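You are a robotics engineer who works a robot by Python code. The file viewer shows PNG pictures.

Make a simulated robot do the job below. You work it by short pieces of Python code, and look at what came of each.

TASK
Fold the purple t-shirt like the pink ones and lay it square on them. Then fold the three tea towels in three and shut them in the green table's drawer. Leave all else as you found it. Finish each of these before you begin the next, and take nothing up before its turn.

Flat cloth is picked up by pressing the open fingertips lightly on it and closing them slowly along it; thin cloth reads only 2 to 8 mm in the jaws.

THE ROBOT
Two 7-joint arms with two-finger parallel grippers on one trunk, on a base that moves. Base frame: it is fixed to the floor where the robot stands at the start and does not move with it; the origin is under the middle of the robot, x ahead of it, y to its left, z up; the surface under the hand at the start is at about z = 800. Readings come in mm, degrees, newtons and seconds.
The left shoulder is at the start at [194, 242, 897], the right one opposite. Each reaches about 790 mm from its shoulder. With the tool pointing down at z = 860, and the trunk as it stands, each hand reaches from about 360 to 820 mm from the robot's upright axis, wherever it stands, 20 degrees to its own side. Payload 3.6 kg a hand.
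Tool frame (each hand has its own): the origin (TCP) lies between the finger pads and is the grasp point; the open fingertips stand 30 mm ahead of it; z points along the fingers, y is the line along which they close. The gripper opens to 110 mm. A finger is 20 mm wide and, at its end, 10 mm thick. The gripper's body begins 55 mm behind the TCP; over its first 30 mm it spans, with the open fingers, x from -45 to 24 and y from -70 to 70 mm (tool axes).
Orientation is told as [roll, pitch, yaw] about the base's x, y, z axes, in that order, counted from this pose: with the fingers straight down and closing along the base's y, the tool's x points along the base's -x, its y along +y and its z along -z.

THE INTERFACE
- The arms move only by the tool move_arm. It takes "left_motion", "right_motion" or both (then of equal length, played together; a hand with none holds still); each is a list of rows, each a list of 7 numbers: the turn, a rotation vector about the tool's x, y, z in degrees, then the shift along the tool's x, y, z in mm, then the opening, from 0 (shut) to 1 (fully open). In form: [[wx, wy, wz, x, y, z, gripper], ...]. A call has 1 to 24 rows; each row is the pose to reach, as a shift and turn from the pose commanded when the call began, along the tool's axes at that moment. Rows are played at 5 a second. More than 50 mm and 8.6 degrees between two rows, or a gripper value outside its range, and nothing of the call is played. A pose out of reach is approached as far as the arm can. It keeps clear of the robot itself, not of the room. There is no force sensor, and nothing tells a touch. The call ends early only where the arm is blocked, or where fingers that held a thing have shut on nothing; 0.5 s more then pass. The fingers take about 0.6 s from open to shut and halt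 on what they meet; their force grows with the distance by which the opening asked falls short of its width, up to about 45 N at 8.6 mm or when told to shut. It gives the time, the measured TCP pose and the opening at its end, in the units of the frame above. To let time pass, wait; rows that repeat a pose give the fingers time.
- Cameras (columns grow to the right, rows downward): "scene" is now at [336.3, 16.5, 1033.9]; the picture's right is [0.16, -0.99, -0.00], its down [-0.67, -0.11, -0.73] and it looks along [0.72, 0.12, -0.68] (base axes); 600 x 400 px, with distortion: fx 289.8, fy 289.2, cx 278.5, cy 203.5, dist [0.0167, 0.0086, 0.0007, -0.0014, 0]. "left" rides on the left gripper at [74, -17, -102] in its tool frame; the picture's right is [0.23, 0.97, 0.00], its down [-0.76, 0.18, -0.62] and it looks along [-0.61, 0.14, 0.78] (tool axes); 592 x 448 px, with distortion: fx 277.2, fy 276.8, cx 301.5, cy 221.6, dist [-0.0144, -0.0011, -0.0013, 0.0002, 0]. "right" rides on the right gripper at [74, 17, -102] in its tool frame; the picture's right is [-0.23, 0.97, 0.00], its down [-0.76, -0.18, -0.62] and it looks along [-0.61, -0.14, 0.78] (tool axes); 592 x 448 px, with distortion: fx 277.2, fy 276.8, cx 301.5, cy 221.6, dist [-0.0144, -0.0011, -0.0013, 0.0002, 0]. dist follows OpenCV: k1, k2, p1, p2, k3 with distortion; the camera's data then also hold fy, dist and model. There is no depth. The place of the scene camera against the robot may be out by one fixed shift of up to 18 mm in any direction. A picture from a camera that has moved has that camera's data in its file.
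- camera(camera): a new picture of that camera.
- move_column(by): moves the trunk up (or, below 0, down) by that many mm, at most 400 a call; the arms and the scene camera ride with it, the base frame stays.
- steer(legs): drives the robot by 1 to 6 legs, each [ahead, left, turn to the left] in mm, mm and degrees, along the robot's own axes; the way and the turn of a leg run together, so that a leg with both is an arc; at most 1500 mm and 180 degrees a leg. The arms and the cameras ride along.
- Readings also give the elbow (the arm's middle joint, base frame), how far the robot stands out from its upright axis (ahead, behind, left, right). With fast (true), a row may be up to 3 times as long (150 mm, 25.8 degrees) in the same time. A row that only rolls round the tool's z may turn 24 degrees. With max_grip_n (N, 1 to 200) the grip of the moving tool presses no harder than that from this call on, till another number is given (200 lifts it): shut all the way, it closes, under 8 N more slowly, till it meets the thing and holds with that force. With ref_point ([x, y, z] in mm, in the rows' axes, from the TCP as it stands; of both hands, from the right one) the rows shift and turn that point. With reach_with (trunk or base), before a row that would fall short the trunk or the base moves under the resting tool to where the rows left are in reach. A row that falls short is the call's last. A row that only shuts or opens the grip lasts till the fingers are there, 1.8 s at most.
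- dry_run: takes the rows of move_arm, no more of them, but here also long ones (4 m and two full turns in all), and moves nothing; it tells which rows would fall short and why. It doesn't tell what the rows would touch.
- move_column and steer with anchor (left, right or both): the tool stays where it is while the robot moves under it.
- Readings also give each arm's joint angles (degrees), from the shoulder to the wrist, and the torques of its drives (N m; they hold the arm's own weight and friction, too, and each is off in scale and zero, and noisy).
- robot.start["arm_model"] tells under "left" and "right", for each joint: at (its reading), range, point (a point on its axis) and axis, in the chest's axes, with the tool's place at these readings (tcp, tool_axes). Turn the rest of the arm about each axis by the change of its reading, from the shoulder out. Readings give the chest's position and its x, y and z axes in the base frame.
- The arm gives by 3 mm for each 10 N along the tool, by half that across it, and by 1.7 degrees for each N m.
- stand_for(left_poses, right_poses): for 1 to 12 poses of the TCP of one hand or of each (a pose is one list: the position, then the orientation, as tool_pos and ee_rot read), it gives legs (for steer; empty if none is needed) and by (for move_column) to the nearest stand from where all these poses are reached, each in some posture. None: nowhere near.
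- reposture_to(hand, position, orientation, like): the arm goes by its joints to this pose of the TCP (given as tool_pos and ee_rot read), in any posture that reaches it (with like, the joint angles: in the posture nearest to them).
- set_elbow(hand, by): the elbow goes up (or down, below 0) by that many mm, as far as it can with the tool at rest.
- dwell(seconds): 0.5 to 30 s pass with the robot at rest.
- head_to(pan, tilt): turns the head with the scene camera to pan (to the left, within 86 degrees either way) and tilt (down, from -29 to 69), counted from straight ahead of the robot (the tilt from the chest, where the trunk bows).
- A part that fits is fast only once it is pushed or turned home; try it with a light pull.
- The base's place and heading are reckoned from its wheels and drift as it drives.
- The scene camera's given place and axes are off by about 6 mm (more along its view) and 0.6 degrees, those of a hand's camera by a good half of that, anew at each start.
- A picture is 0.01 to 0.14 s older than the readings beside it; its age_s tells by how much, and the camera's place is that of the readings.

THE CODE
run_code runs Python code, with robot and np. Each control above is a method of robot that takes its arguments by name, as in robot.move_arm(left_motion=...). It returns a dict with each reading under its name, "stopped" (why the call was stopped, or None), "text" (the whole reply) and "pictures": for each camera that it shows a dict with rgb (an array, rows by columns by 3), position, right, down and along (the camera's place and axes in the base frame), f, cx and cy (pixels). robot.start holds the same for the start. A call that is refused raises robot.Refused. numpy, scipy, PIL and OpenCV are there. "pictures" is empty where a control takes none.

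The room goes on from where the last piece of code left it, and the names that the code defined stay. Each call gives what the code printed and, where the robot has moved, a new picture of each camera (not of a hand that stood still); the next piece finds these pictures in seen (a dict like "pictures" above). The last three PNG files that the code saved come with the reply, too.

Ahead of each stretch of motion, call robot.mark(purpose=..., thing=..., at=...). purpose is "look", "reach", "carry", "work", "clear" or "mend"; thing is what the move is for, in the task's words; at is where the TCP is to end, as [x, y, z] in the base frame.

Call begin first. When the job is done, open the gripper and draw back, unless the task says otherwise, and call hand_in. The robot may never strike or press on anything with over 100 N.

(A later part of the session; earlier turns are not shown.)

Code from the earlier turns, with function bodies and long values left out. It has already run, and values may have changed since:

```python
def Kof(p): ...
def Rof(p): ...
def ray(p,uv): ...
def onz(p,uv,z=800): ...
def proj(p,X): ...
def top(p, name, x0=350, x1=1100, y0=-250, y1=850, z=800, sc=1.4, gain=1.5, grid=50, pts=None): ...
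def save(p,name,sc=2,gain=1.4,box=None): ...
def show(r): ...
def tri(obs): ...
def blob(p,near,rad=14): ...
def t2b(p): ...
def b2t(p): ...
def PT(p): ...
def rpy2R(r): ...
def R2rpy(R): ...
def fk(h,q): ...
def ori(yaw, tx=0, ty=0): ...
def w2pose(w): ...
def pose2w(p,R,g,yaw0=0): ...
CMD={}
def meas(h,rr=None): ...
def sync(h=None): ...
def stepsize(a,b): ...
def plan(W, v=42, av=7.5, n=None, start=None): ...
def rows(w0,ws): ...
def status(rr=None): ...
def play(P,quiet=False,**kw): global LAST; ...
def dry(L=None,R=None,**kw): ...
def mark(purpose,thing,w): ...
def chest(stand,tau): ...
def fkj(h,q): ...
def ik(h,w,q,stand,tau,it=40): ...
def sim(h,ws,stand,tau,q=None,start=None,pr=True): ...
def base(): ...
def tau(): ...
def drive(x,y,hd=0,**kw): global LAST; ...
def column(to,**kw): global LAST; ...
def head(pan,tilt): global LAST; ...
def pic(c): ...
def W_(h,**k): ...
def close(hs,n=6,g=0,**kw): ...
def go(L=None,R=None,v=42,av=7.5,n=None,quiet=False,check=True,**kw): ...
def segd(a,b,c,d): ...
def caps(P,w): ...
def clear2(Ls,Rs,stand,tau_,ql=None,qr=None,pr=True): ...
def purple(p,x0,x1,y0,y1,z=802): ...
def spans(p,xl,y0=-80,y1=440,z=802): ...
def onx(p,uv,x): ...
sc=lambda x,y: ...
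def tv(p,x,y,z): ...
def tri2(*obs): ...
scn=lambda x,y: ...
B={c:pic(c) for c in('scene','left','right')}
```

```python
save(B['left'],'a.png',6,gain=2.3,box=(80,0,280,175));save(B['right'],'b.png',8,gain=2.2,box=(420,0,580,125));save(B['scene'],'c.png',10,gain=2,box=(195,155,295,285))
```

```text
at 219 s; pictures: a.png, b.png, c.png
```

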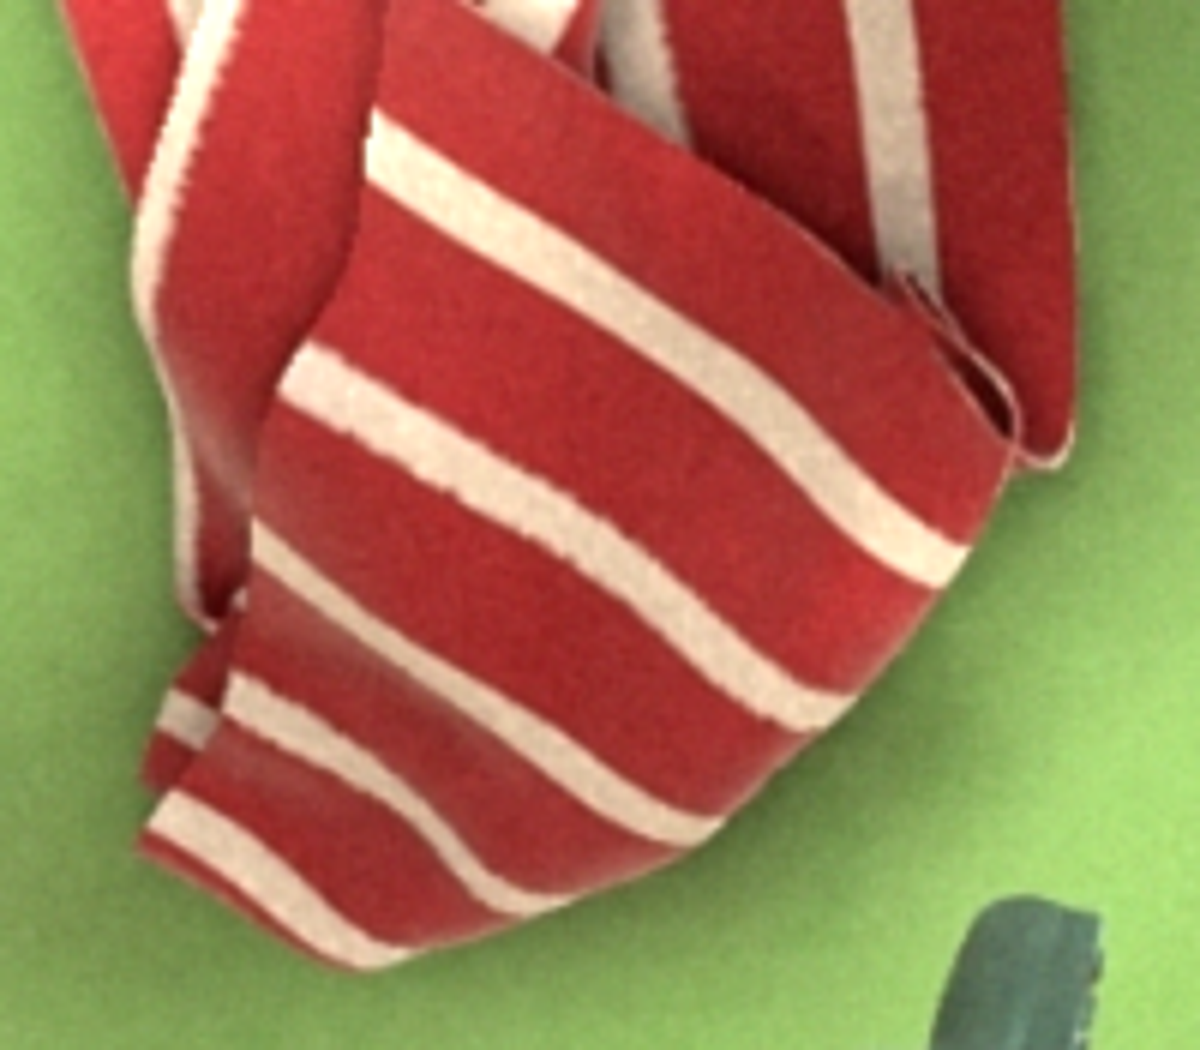

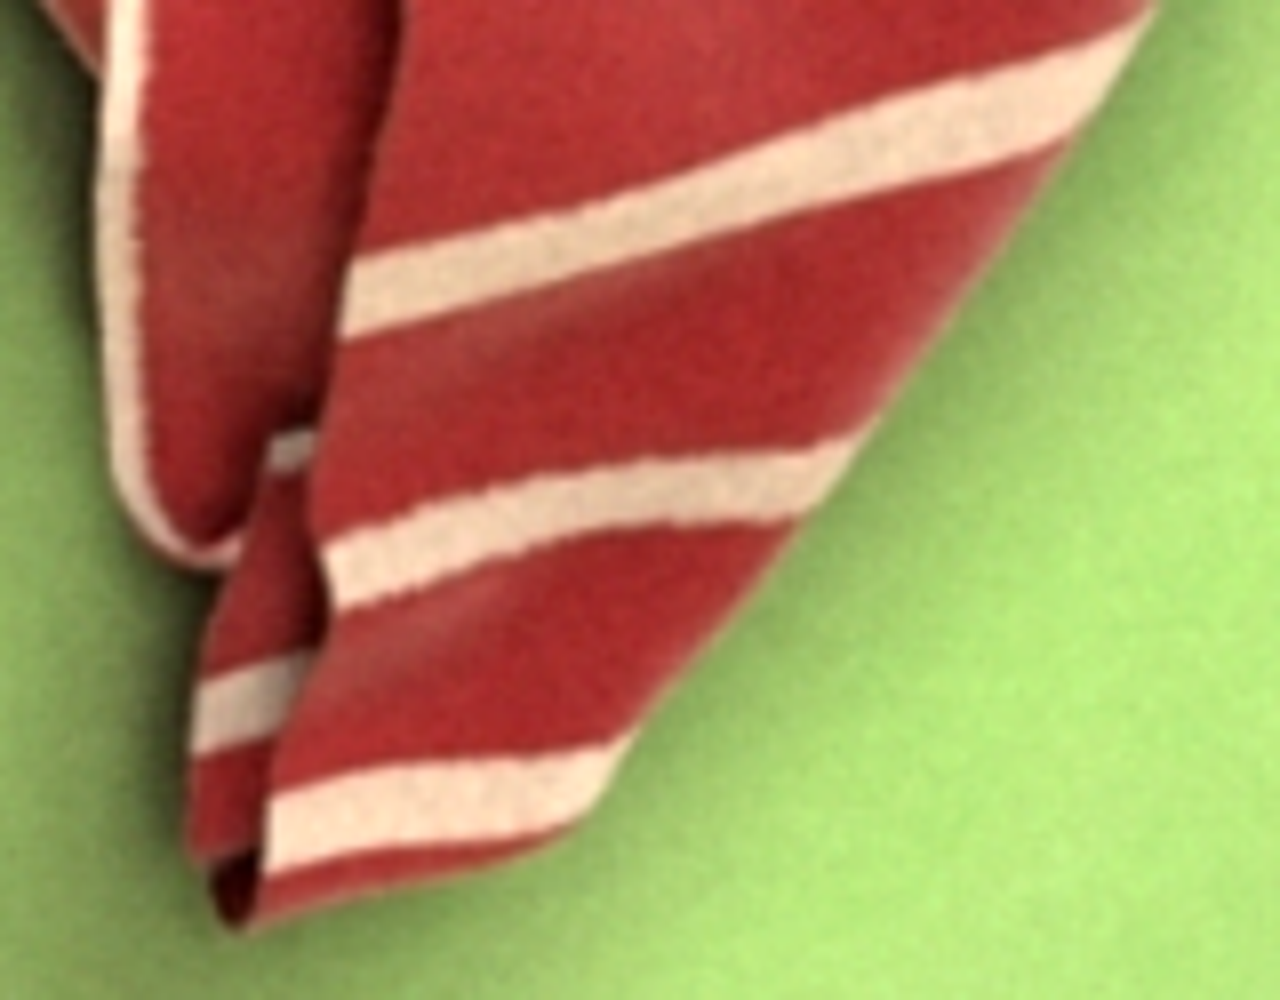

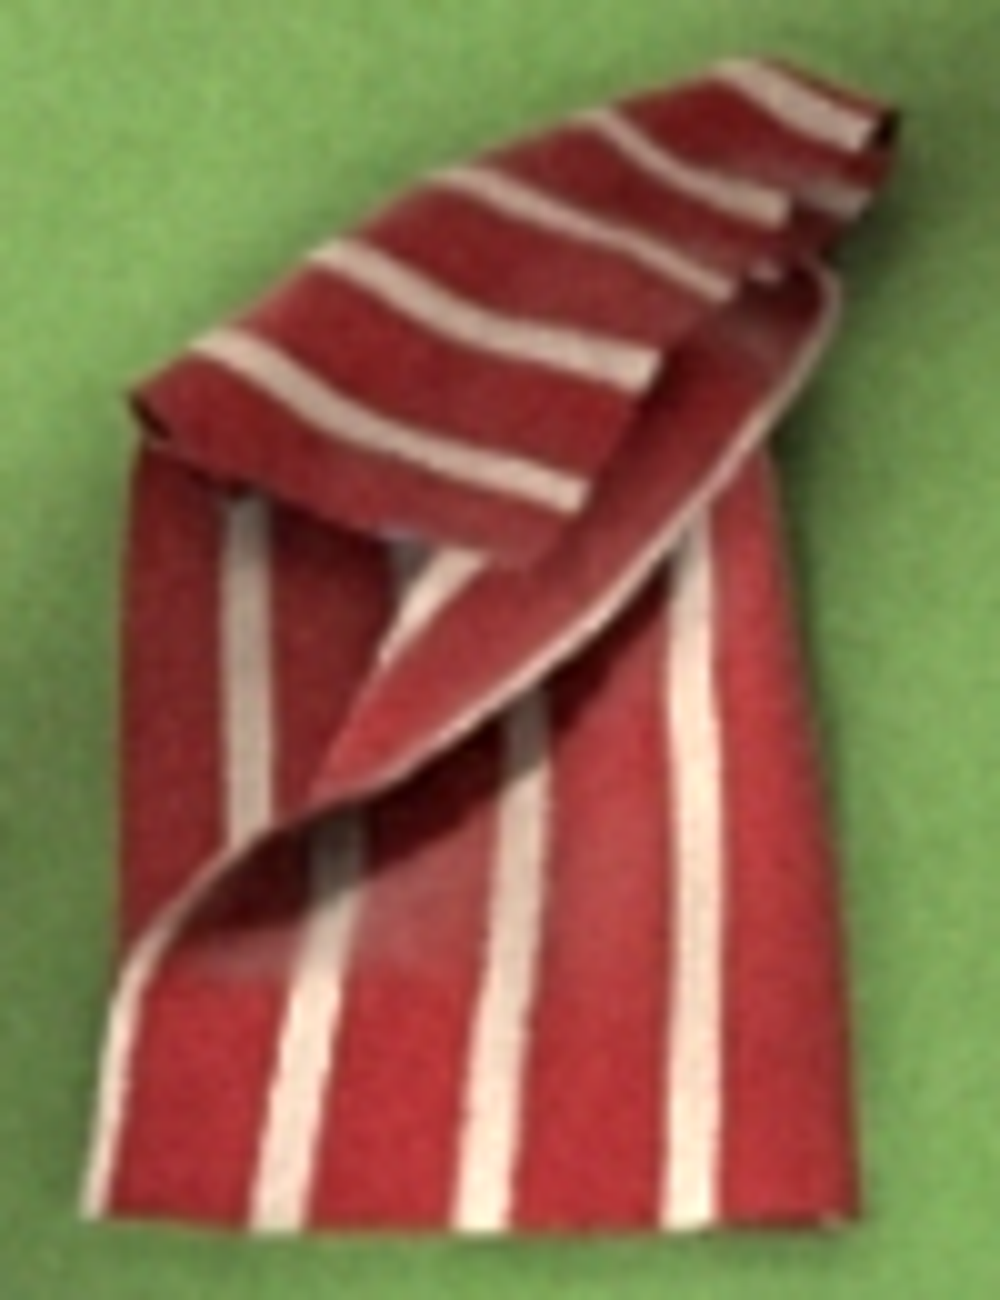

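```python
mark('reach','red tea towel',[556,220,830])
drive(105,150,0)
head(0,50)
go([[660,400,950,10,4,0,36]],[[610,200,900,-5,4,0,32],[550,219,850,8,0,0,30]][-1:],v=35)
B={c:pic(c) for c in('scene','left','right')}
top(B['right'],'a.png',x0=500,x1=680,y0=90,y1=290,sc=5,z=802,grid=20,gain=1.8)
```

```text
left cmd [708.6 458.1 949.6   9.5   8.3  -0.2  40. ] meas [708.6 458.1 949.6   9.5   8.3  -0.2  39.3] q [ 129   46 -116   86 -105   93 -163] tq [14.69, -2.12, 7.39, -1.92]
right cmd [725.  148.6 960.1 -20.3  12.2  -0.2  40. ] meas [725.  148.6 960.1 -20.3  12.2  -0.2  40.1] q [ 121    4 -104   66 -109   96 -128] tq [18.5, 0.92, 5.89, -1.06]
base [104.3 149. ] 0.3 trunk [-214.0, 549.0] t 221.0 stopped None
left cmd [660. 400. 950.  10.   4.   0.  36.] meas [659.7 399.4 950.1   9.9   3.8   0.1  36.3] q [ 130   44 -114   96 -104   97 -152] tq [13.5, -2.01, 7.25, -2.57]
right cmd [550. 219. 850.   8.   0.   0.  30.] meas [549.4 218.5 849.6   7.9   0.   -0.1  30. ] q [ 112   -1 -104   91 -108   90 -126] tq [15.13, 1.16, 7.11, 0.11]
base [104.3 149. ] 0.3 trunk [-214.0, 549.0] t 224.1 stopped None
at 224 s; pictures: scene, right, left, a.png
```

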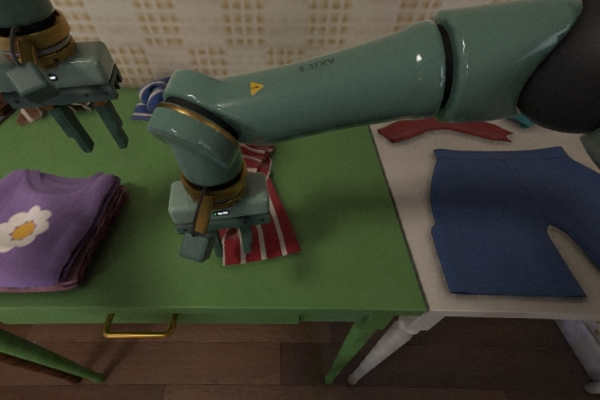

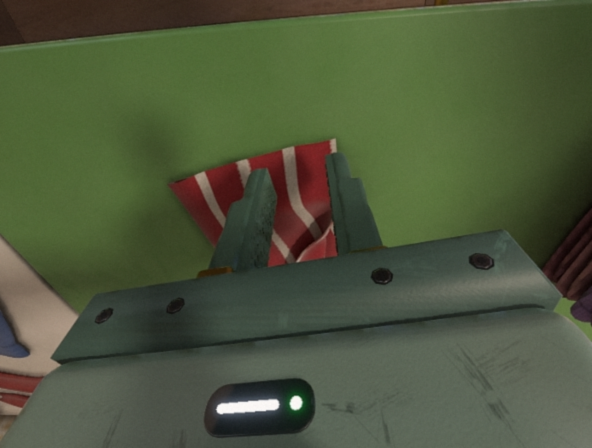

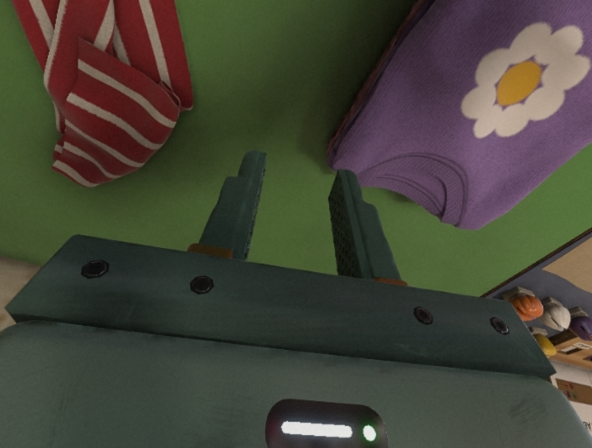

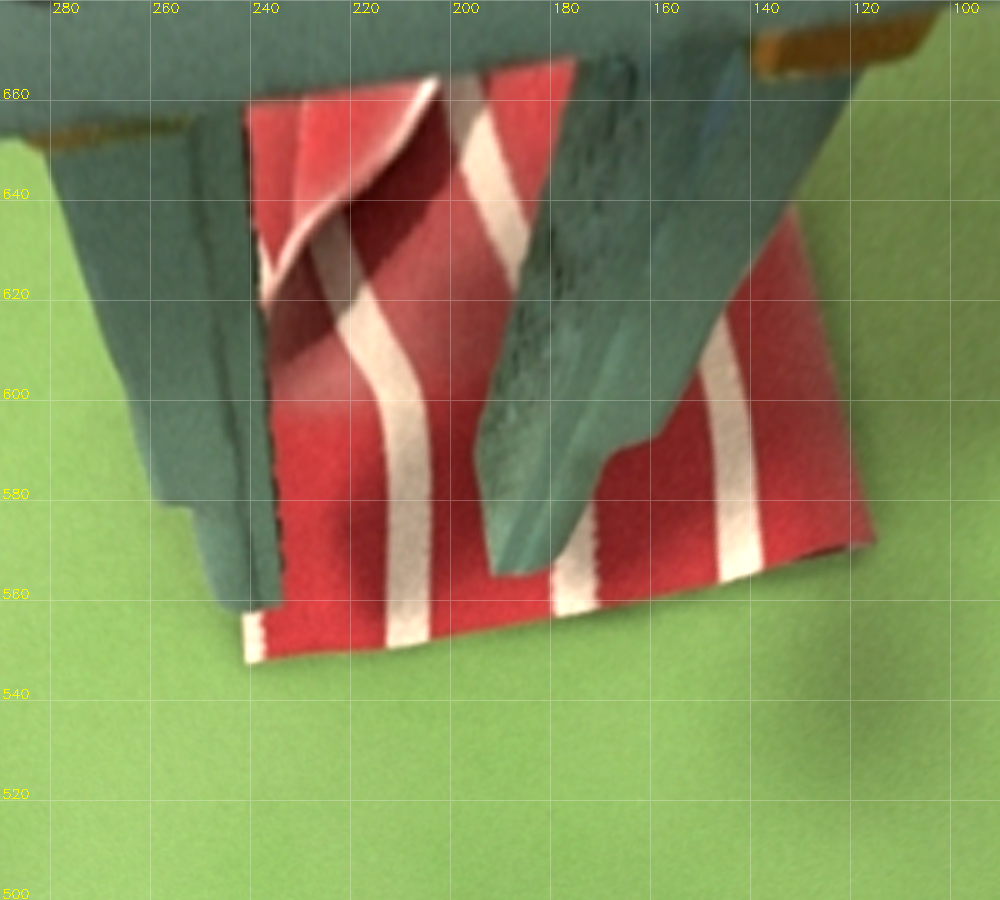

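```python
go(R=[[564,216,815,6,0,0,32],[564,216,798,6,0,0,32]],v=[25,10])
p=pic('right');save(p,'a.png',3,gain=1.8,box=(150,60,450,280))
mark('work','red tea towel',CMD['right'])
close(['right'],n=6)
p=pic('right');save(p,'b.png',3,gain=1.8,box=(150,60,450,280))
```

```text
left cmd [660. 400. 950.  10.   4.   0.  36.] meas [659.3 399.5 950.6   9.9   3.8   0.1  36.3] q [ 130   44 -114   96 -104   97 -152] tq [14.04, -2.02, 7.06, -2.1]
right cmd [564. 216. 798.   6.   0.   0.  32.] meas [563.5 215.3 801.5   5.9   0.1  -0.1  30. ] q [ 107   -1 -108   87 -111   86 -124] tq [11.61, -0.35, 4.33, 1.42]
base [104.3 149.1] 0.3 trunk [-214.0, 549.0] t 226.0 stopped None
left cmd [660. 400. 950.  10.   4.   0.  36.] meas [659.4 399.4 950.7   9.9   3.9   0.1  36.3] q [ 130   44 -114   96 -104   97 -152] tq [13.89, -1.78, 7.2, -2.11]
right cmd [564. 216. 798.   6.   0.   0.   0.] meas [563.5 215.4 801.6   6.2   0.1   0.    2.3] q [ 107   -1 -108   86 -110   86 -125] tq [11.85, -0.32, 4.51, 1.01]
base [104.3 149.1] 0.3 trunk [-214.0, 549.0] t 227.6 stopped None
at 228 s; pictures: scene, right, a.png, b.png
```

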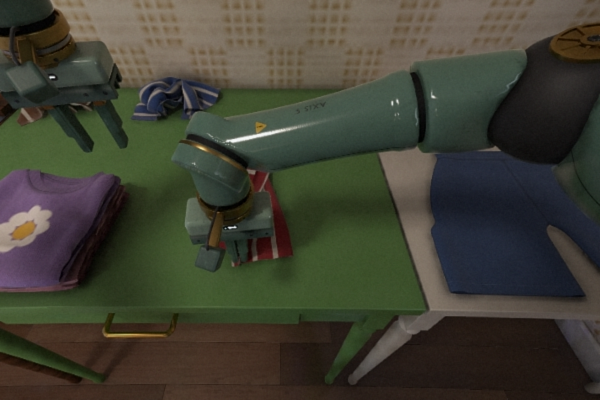

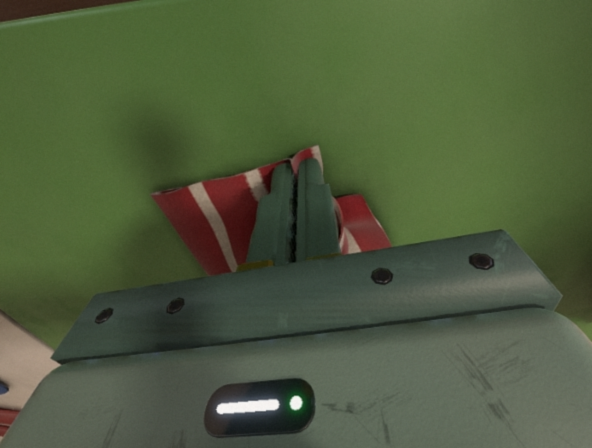

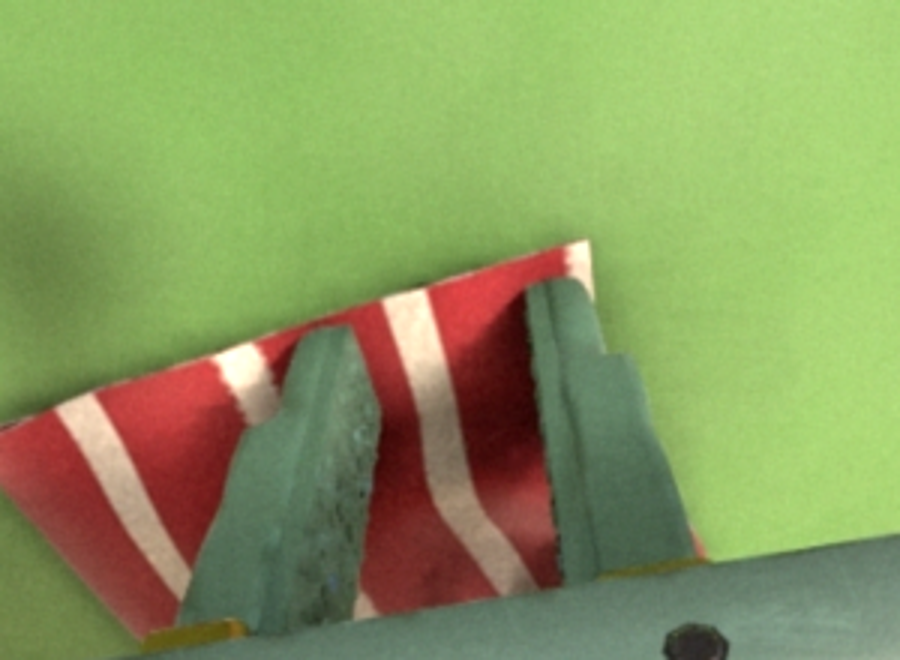

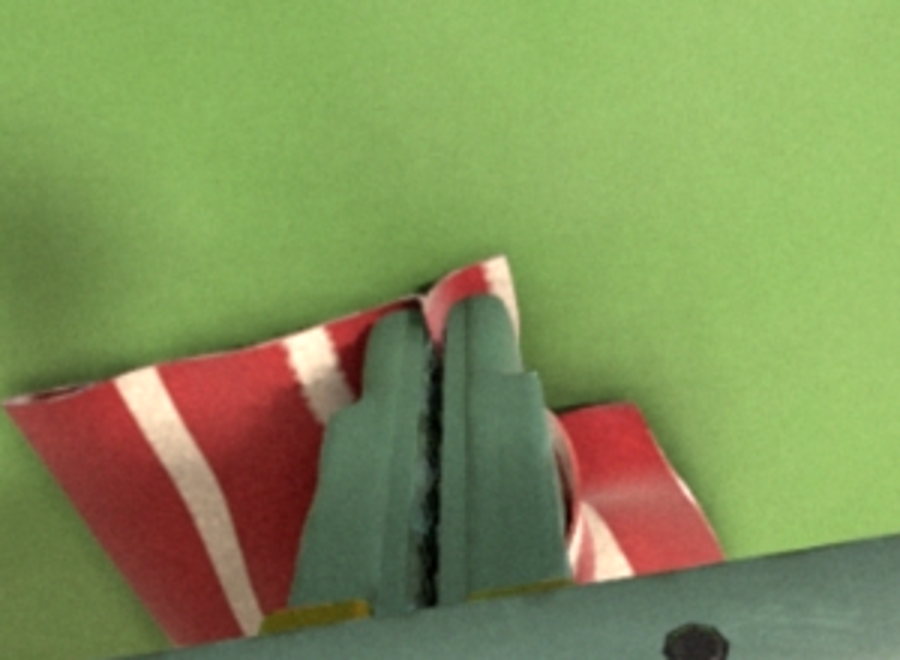

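```python
F=onz(p,(363,195),802);print(F)
mark('work','red tea towel',[570,45,870])
go([W_('left'),[620,350,920,5,2,0,32],[F[0]+6,F[1]-18,860,0,0,0,32]],[[560,190,850,4,0,0,0],[556,125,885,0,0,6,0],[560,45,838,0,0,14,0]],v=25)
B={c:pic(c) for c in('scene','left','right')}
top(B['left'],'a.png',x0=520,x1=700,y0=120,y1=320,sc=5,z=797,grid=20,gain=2)
```

```text
[577.7 248.3 802. ]
left cmd [583.7 230.3 860.   -0.   -0.    0.   32. ] meas [583.5 229.2 860.1   0.2   0.2   0.   33.2] q [ 117   25 -109  106 -108   88 -128] tq [13.7, 1.04, 7.12, -1.24]
right cmd [560.  45. 838.   0.   0.  14.   0.] meas [558.9  43.9 838.    0.2  -0.1  13.9   2.3] q [ 107   41 -103  117 -110   78 -128] tq [14.58, -0.95, 6.79, 1.57]
base [104.3 149. ] 0.3 trunk [-214.0, 549.0] t 230.7 stopped None
at 231 s; pictures: scene, right, left, a.png
```

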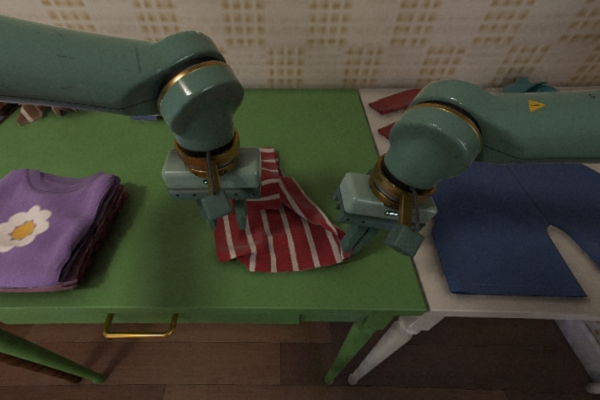

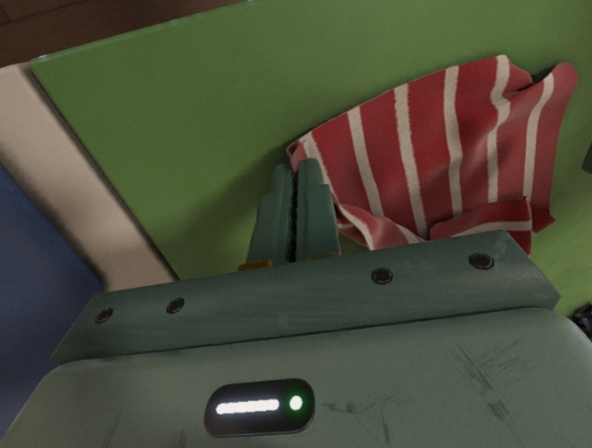

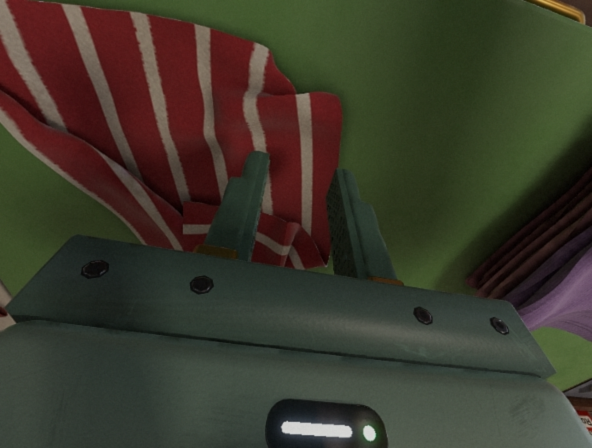

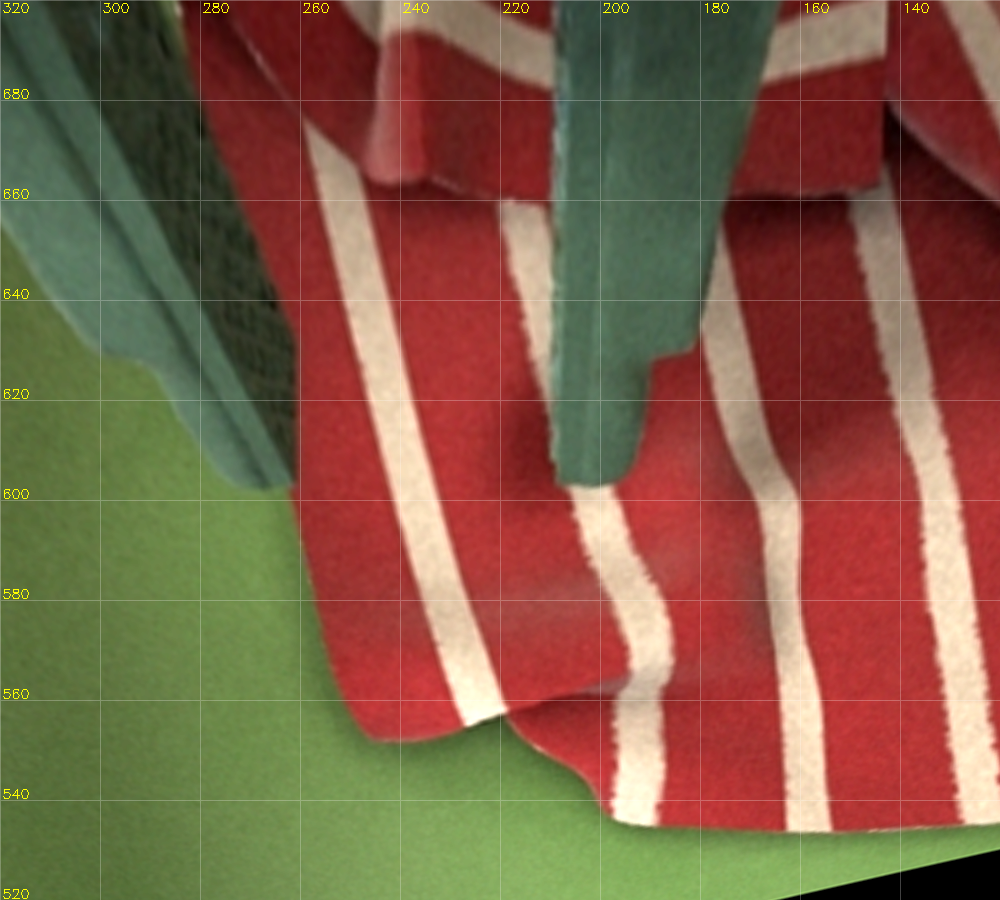

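```python
mark('mend','red tea towel',[575,30,865])
go([[590,300,890,0,0,0,32],[590,345,910,0,0,0,32]],[[570,85,930,0,0,8,0],[590,120,1020,0,0,4,0]],v=35)
B={c:pic(c) for c in('scene','left','right')}
save(B['scene'],'a.png',5,gain=2,box=(170,90,400,310))
```

```text
left cmd [590. 345. 910.   0.   0.   0.  32.] meas [589.6 344.2 910.    0.2   0.1  -0.2  33.2] q [ 127   44 -112  112 -105   94 -144] tq [13.35, -1.61, 7.0, -1.84]
right cmd [ 590.  120. 1020.    0.    0.    4.    0.] meas [ 589.8  119.2 1020.7   -0.1   -0.1    4.2    2.3] q [ 130   19  -97   94  -97  105 -139] tq [15.28, 0.89, 6.79, -0.86]
base [104.3 149. ] 0.3 trunk [-214.0, 549.0] t 232.6 stopped None
at 233 s; pictures: scene, right, left, a.png
```

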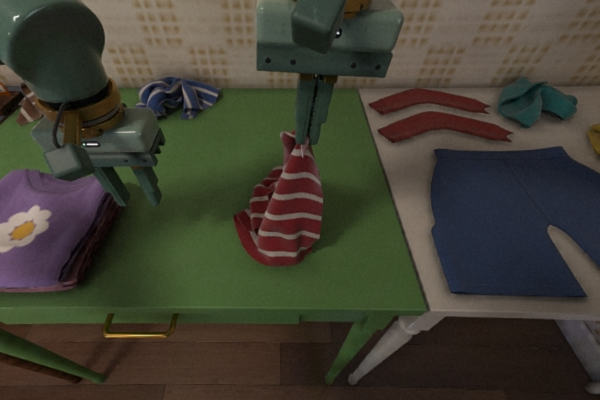

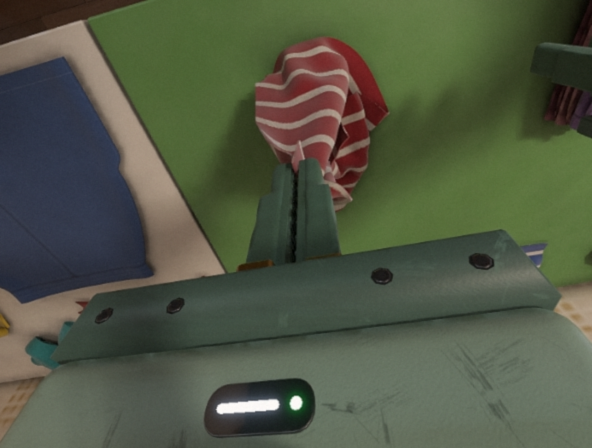

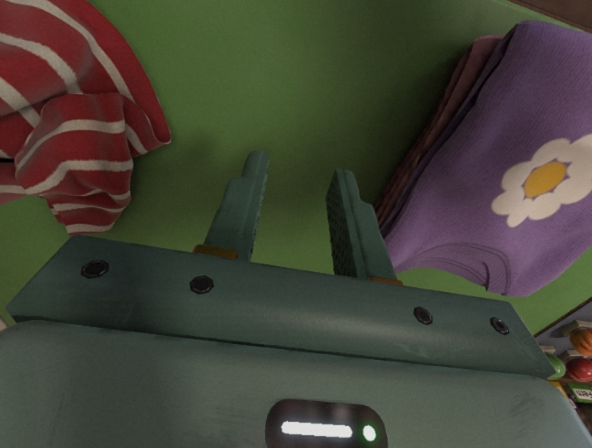

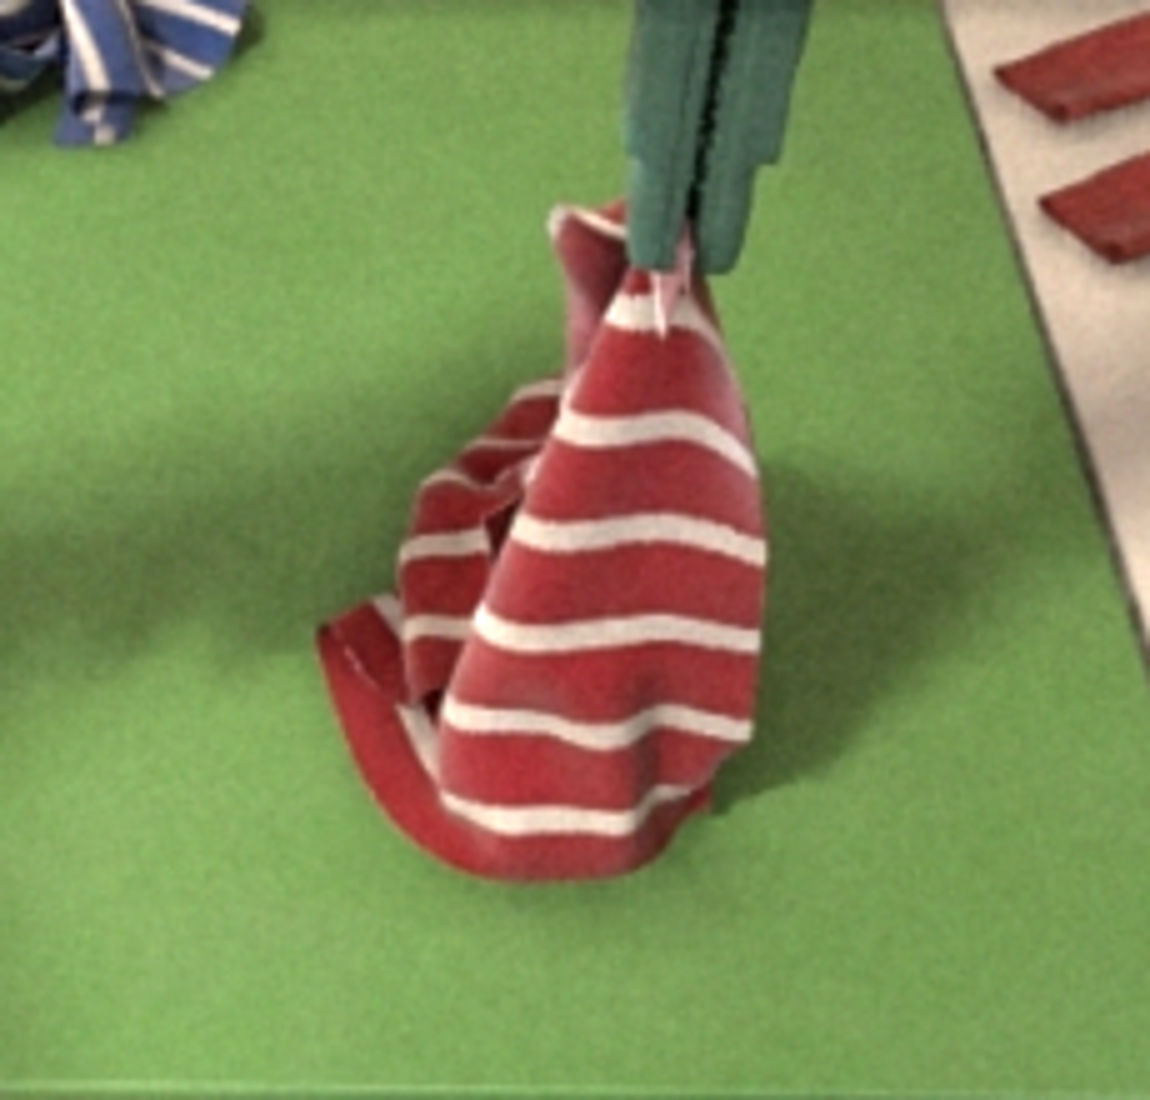

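```python
import time, inspect
status()
ps=pic('scene'); pl=pic('left'); pr=pic('right')
save(ps,'s.png',2,1.0); save(pl,'l.png',1.5,1.0); save(pr,'r.png',1.5,1.0)
```

```text
left cmd [590. 345. 910.   0.   0.   0.  32.] meas [589.6 344.2 910.    0.2   0.1  -0.2  33.2] q [ 127   44 -112  112 -105   94 -144] tq [13.35, -1.61, 7.0, -1.84]
right cmd [ 590.  120. 1020.    0.    0.    4.    0.] meas [ 589.8  119.2 1020.7   -0.1   -0.1    4.2    2.3] q [ 130   19  -97   94  -97  105 -139] tq [15.28, 0.89, 6.79, -0.86]
base [104.3 149. ] 0.3 trunk [-214.0, 549.0] t 232.6 stopped None
at 233 s; pictures: s.png, l.png, r.png
```

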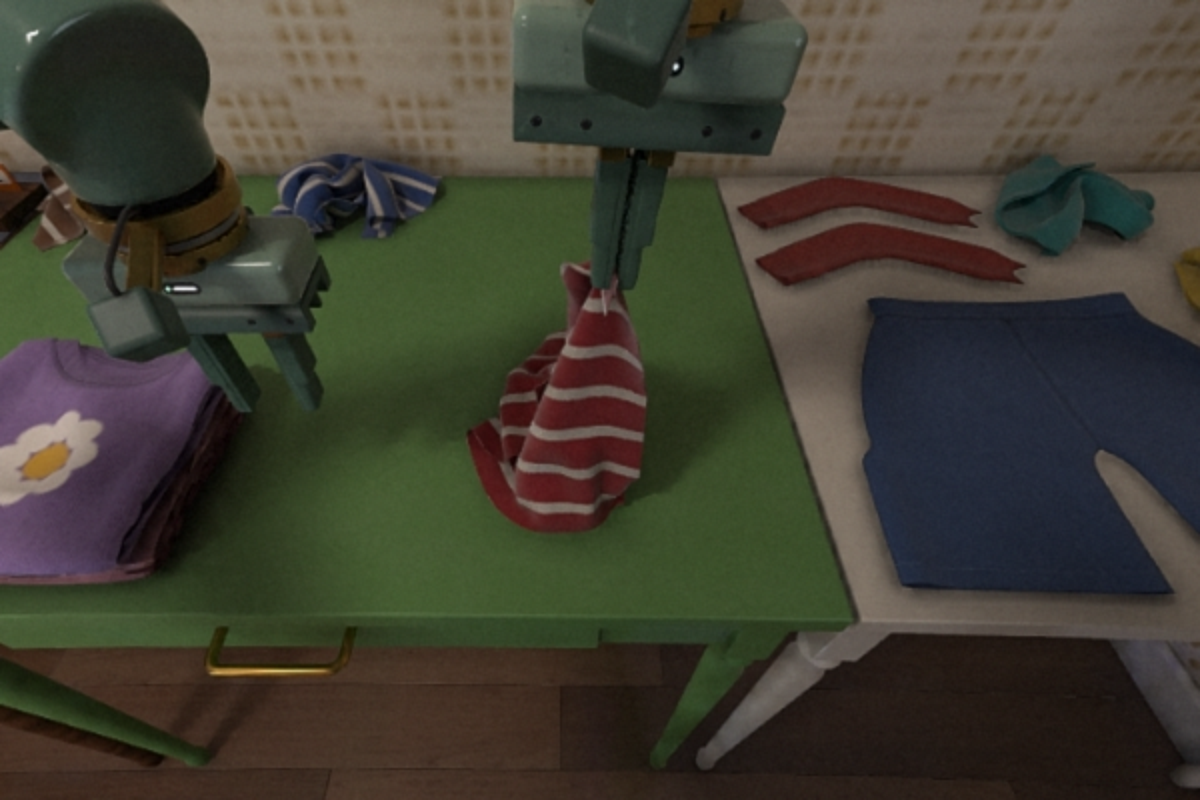

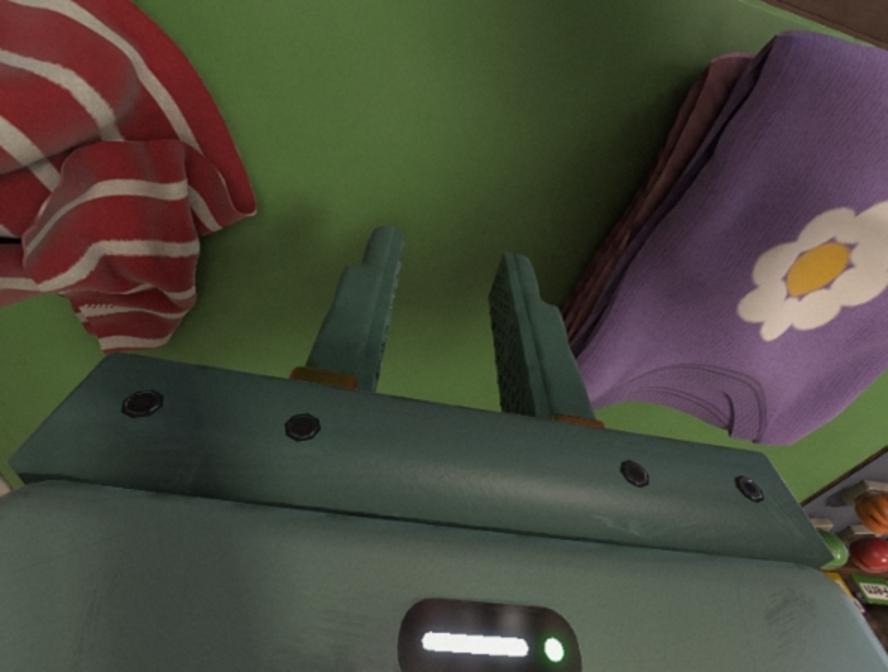

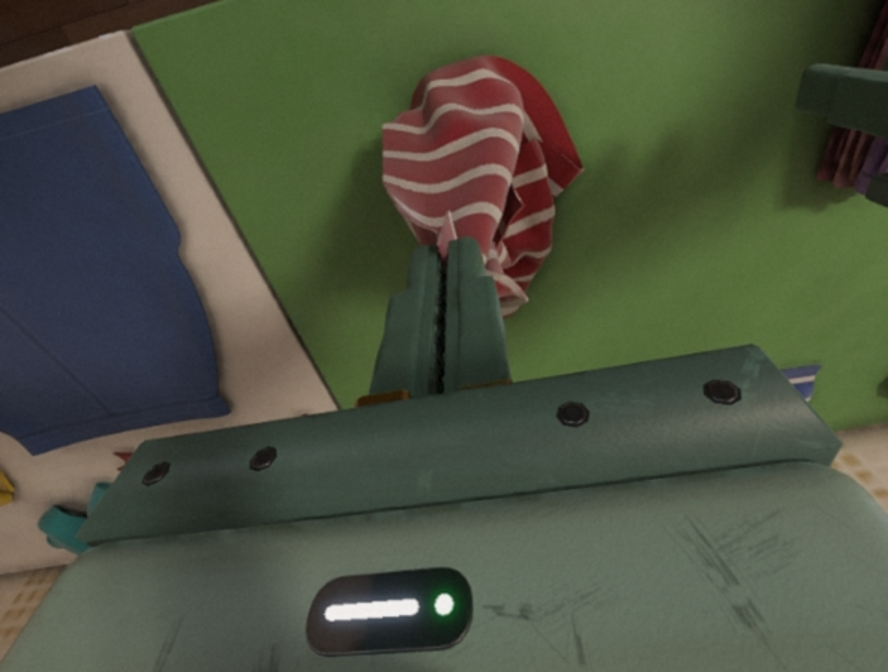

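```python
save(ps,'s.png',6,1.7,box=(220,120,345,275)); save(pl,'l.png',4,1.4,box=(0,0,200,250)); save(pr,'r.png',5,1.3,box=(240,25,400,220))
print(ps['position'],pl['position'],pr['position'])
```

```text
[ 315.   148.7 1228.4] [ 515.7  327.  1041.4] [ 516.3  126.7 1153.1]
at 233 s; pictures: s.png, l.png, r.png
```

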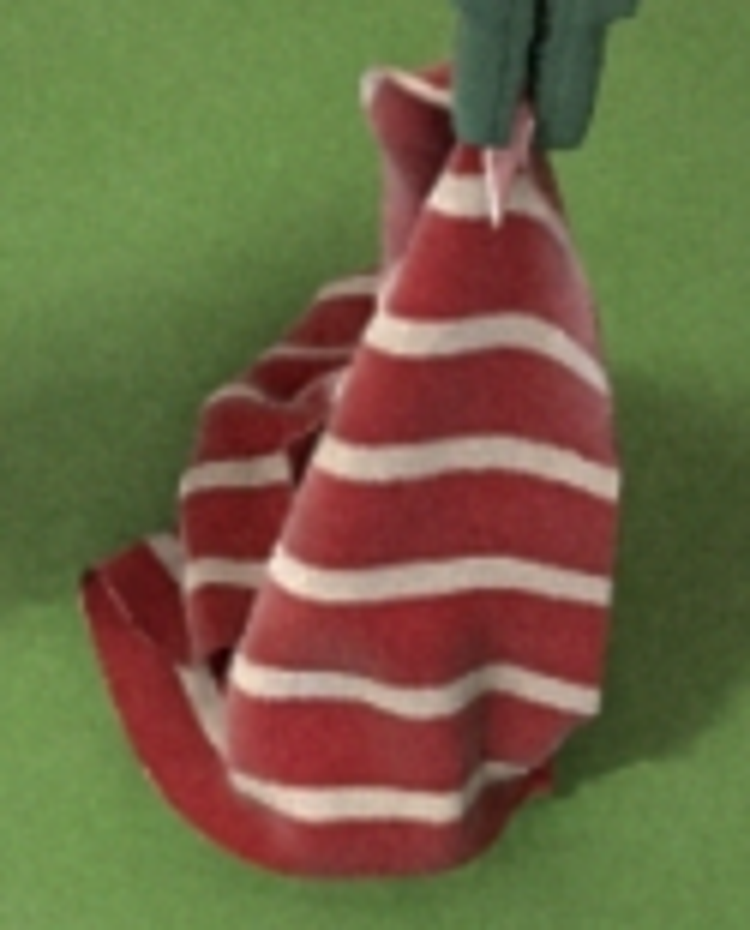

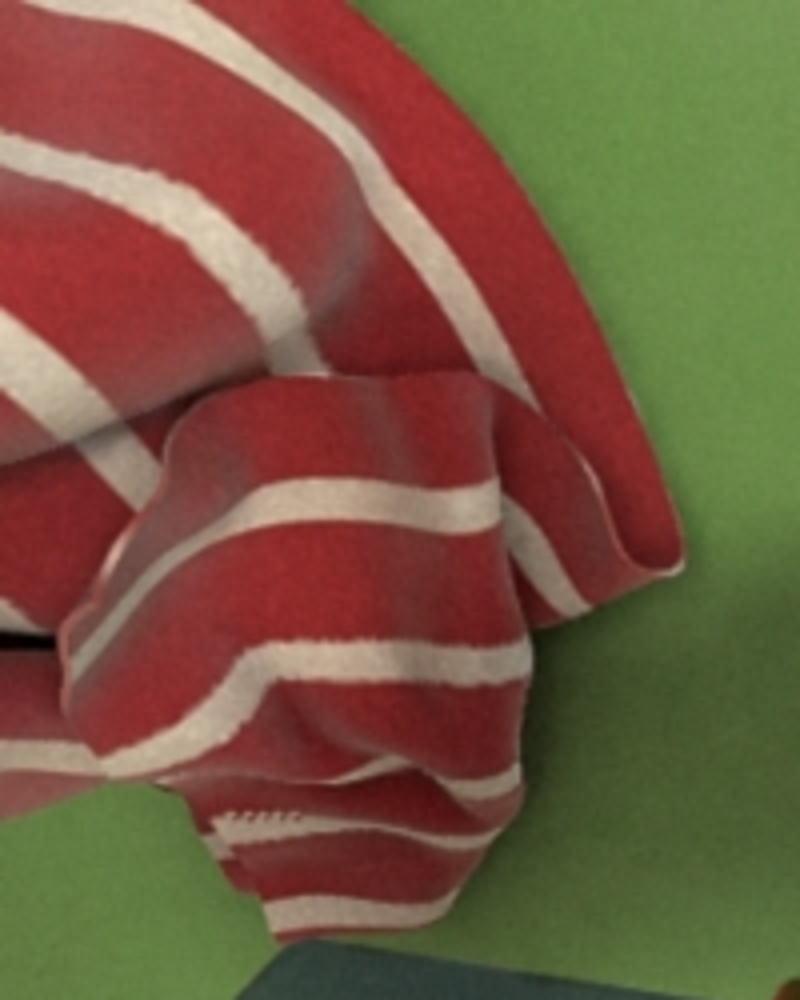

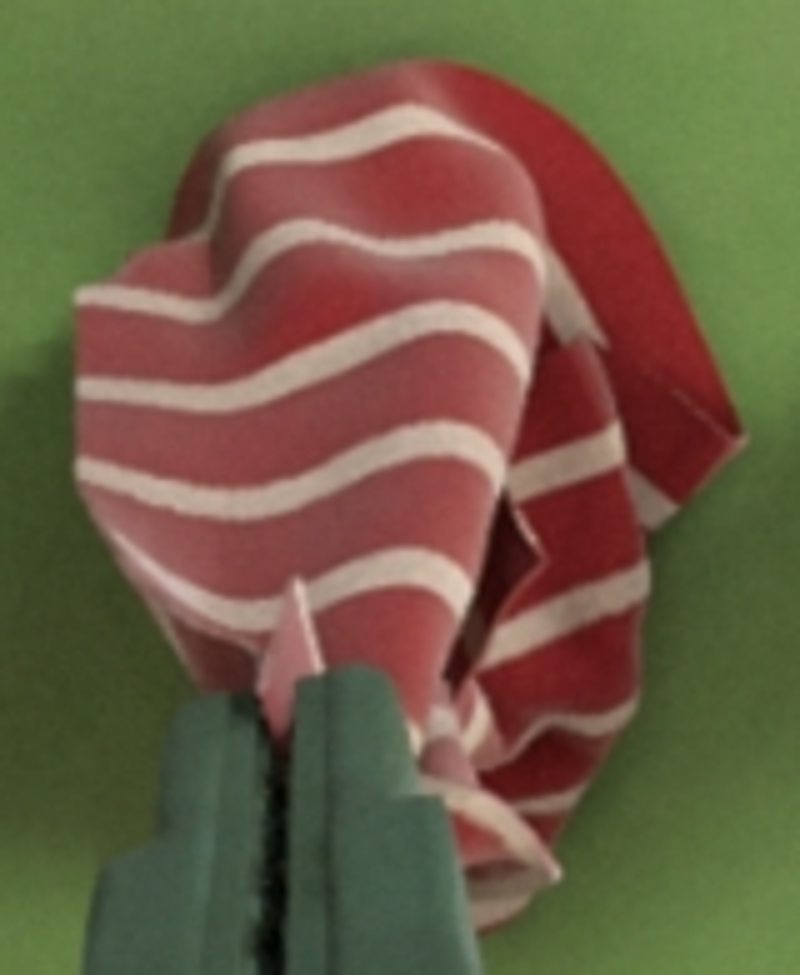

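```python
S=lambda u,v:(220+u/6,120+v/6); Rr=lambda u,v:(240+u/5,25+v/5); Ll=lambda u,v:(u/4,v/4)
for a,b in [((600,705),(76,296)),((610,592),(76,387)),((618,485),(76,467)),((550,778),(168,232)),((82,575),(745,438))]:
    print(tri([(ps,S(*a)),(pr,Rr(*b))]))
print(tri([(ps,S(82,575)),(pl,Ll(685,570)),(pr,Rr(745,438))]))
print(onz(ps,S(550,790),801), onz(ps,S(350,878),801), onz(pr,Rr(420,60),801),onz(pr,Rr(168,232),801))
```

```text
(array([569.4,  85.7, 840.6]), [2.4, 2.4])
(array([577.6,  86. , 879.4]), [1.8, 1.8])
(array([581.4,  87.6, 916.4]), [1.4, 1.4])
(array([566.3, 101.1, 810.2]), [7.0, 7.0])
(array([650.9, 236. , 792. ]), [1.8, 1.8])
(array([645.4, 233.8, 798.8]), [1.0, 3.0, 3.7])
[566.9  93.2 801. ] [539.5 149.4 801. ] [550.  169.1 801. ] [568.8 107.5 801. ]
at 233 s; pictures: none, as the robot has not moved
```

```python
R=[[655,103,1000,0,0,8,0],[730,85,930,0,0,14,0],[768,72,865,0,0,18,0]]
L=[[585,310,915,25,0,0,32],[580,240,910,60,0,-4,32],[580,150,885,88,0,-8,32]]
clear2(L+[[590,110,795,90,0,0,32]],R+[R[-1]],base()[:2] if False else (104,149),214)
print(dry(L,R))
print(base())
```

```text
Traceback (most recent call last):
  File "code93", line 3, in <module>
    clear2(L+[[590,110,795,90,0,0,32]],R+[R[-1]],base()[:2] if False else (104,149),214)
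    ~~~~~~^^^^^^^^^^^^^^^^^^^^^^^^^^^^^^^^^^^^^^^^^^^^^^^^^^^^^^^^^^^^^^^^^^^^^^^^^^^^^^
  File "code32", line 11, in clear2
    c,C=chest(stand,tau_); hd=c+C@np.array([45,0,150])
        ~~~~~^^^^^^^^^^^^
  File "code8", line 91, in chest
    pit=np.radians(max(0,30.85-0.0765*tau)); Rz=Rot.from_euler('z',stand[2],degrees=True).as_matrix()
                                                                   ~~~~~^^^
IndexError: tuple index out of range
at 233 s; pictures: none, as the robot has not moved
```

```python
print(base())
ST=lambda:(base()[0][0],base()[0][1],base()[1]) if len(base())==2 else tuple(base())
print(ST())
clear2(L+[[590,110,795,90,0,0,32]],R+[R[-1]],ST(),214)
print(dry(L,R))
```

```text
[104.3 149.    0.3]
(np.float64(104.3043247956353), np.float64(149.01183788184957), np.float64(0.3000000000000007))
(np.float64(104.3043247956353), np.float64(149.01183788184957), np.float64(0.3000000000000007)) 214 [(0, 0, 96, 219, 386, 488), (0, 0, 90, 205, 396, 534), (0, 0, 87, 196, 426, 564), (0, 0, 55, 216, 480, 564)]
every row is in reach
{'left': array([[588.7, 337.9, 912. ,   6. ,   0. ,   0. ,  32. ],
       [587.4, 329.6, 913.6,  12.2,   0. ,   0. ,  32. ],
       [586.2, 320.3, 914.6,  18.5,   0. ,   0. ,  32. ],
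       [585. , 310. , 915. ,  25. ,   0. ,   0. ,  32. ],
       [583.8, 298.7, 914.8,  31.7,   0. ,  -0.3,  32. ],
       [582.4, 286. , 914.1,  38.7,   0. ,  -1. ,  32. ],
       [581.2, 272.1, 913. ,  45.8,   0. ,  -1.9,  32. ],
       [580.3, 256.7, 911.7,  52.9,   0. ,  -3. ,  32. ],
       [580. , 240. , 910. ,  60. ,   0. ,  -4. ,  32. ],
       [580. , 221.1, 906.7,  67. ,   0. ,  -4.9,  32. ],
       [580. , 199.4, 900.9,  74. ,   0. ,  -5.9,  32. ],
       [580. , 175.6, 893.4,  81. ,   0. ,  -6.9,  32. ],
       [580. , 150. , 885. ,  88. ,   0. ,  -8. ,  32. ]]), 'right': array([[ 606.7,  115.5, 1017.7,    0. ,    0. ,    4.9,    0. ],
       [ 623.1,  111.2, 1013.1,    0. ,    0. ,    5.9,    0. ],
       [ 639.2,  107. , 1007. ,    0. ,    0. ,    6.9,    0. ],
       [ 655. ,  103. , 1000. ,    0. ,    0. ,    8. ,    0. ],
       [ 671. ,   99.2,  990.5,    0. ,    0. ,    9.1,    0. ],
       [ 687.1,   95.5,  977.4,    0. ,    0. ,   10.4,    0. ],
       [ 702.8,   91.9,  962. ,    0. ,    0. ,   11.6,    0. ],
       [ 717.3,   88.4,  945.8,    0. ,    0. ,   12.9,    0. ],
       [ 730. ,   85. ,  930. ,    0. ,    0. ,   14. ,    0. ],
       [ 741.1,   81.6,  914.6,    0. ,    0. ,   15.1,    0. ],
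       [ 751.2,   78.3,  898.6,    0. ,    0. ,   16.1,    0. ],
       [ 760.3,   75.1,  882. ,    0. ,    0. ,   17.1,    0. ],
       [ 768. ,   72. ,  865. ,    0. ,    0. ,   18. ,    0. ]])}
at 233 s; pictures: scene
```

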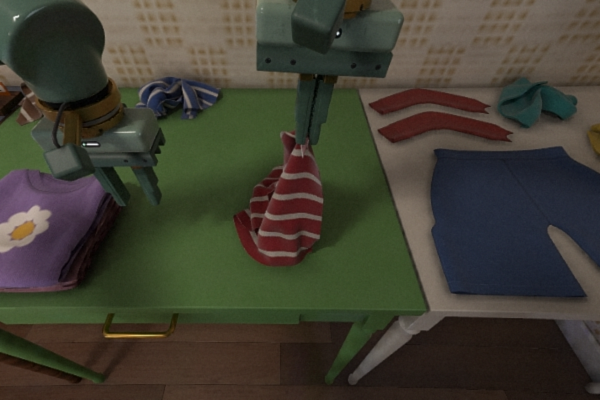

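```python
mark('work','red tea towel',R[-1])
go(L,R)
ps=pic('scene'); pl=pic('left'); pr=pic('right')
top(ps,'ts.png',470,870,-50,350,z=801,sc=2.2,gain=1.7); top(pl,'tl.png',470,870,-50,350,z=801,sc=2.2,gain=1.3); top(pr,'tr.png',470,870,-50,350,z=801,sc=2.2,gain=1.3)
```

```text
left cmd [580. 150. 885.  88.   0.  -8.  32.] meas [579.6 148.9 884.9  88.   -0.2  -7.9  33.2] q [ 111   18  -97  100 -110   91  -37] tq [14.69, 1.66, 7.8, -0.59]
right cmd [768.  72. 865.   0.   0.  18.   0.] meas [766.5  73.8 864.8  -0.1  -0.1  17.9   2.3] q [ 105   14  -99   50  -94   88 -172] tq [20.39, -0.71, 5.6, 0.48]
base [104.3 149. ] 0.3 trunk [-214.0, 549.0] t 237.2 stopped None
at 237 s; pictures: scene, right, left, ts.png, tl.png, tr.png
```

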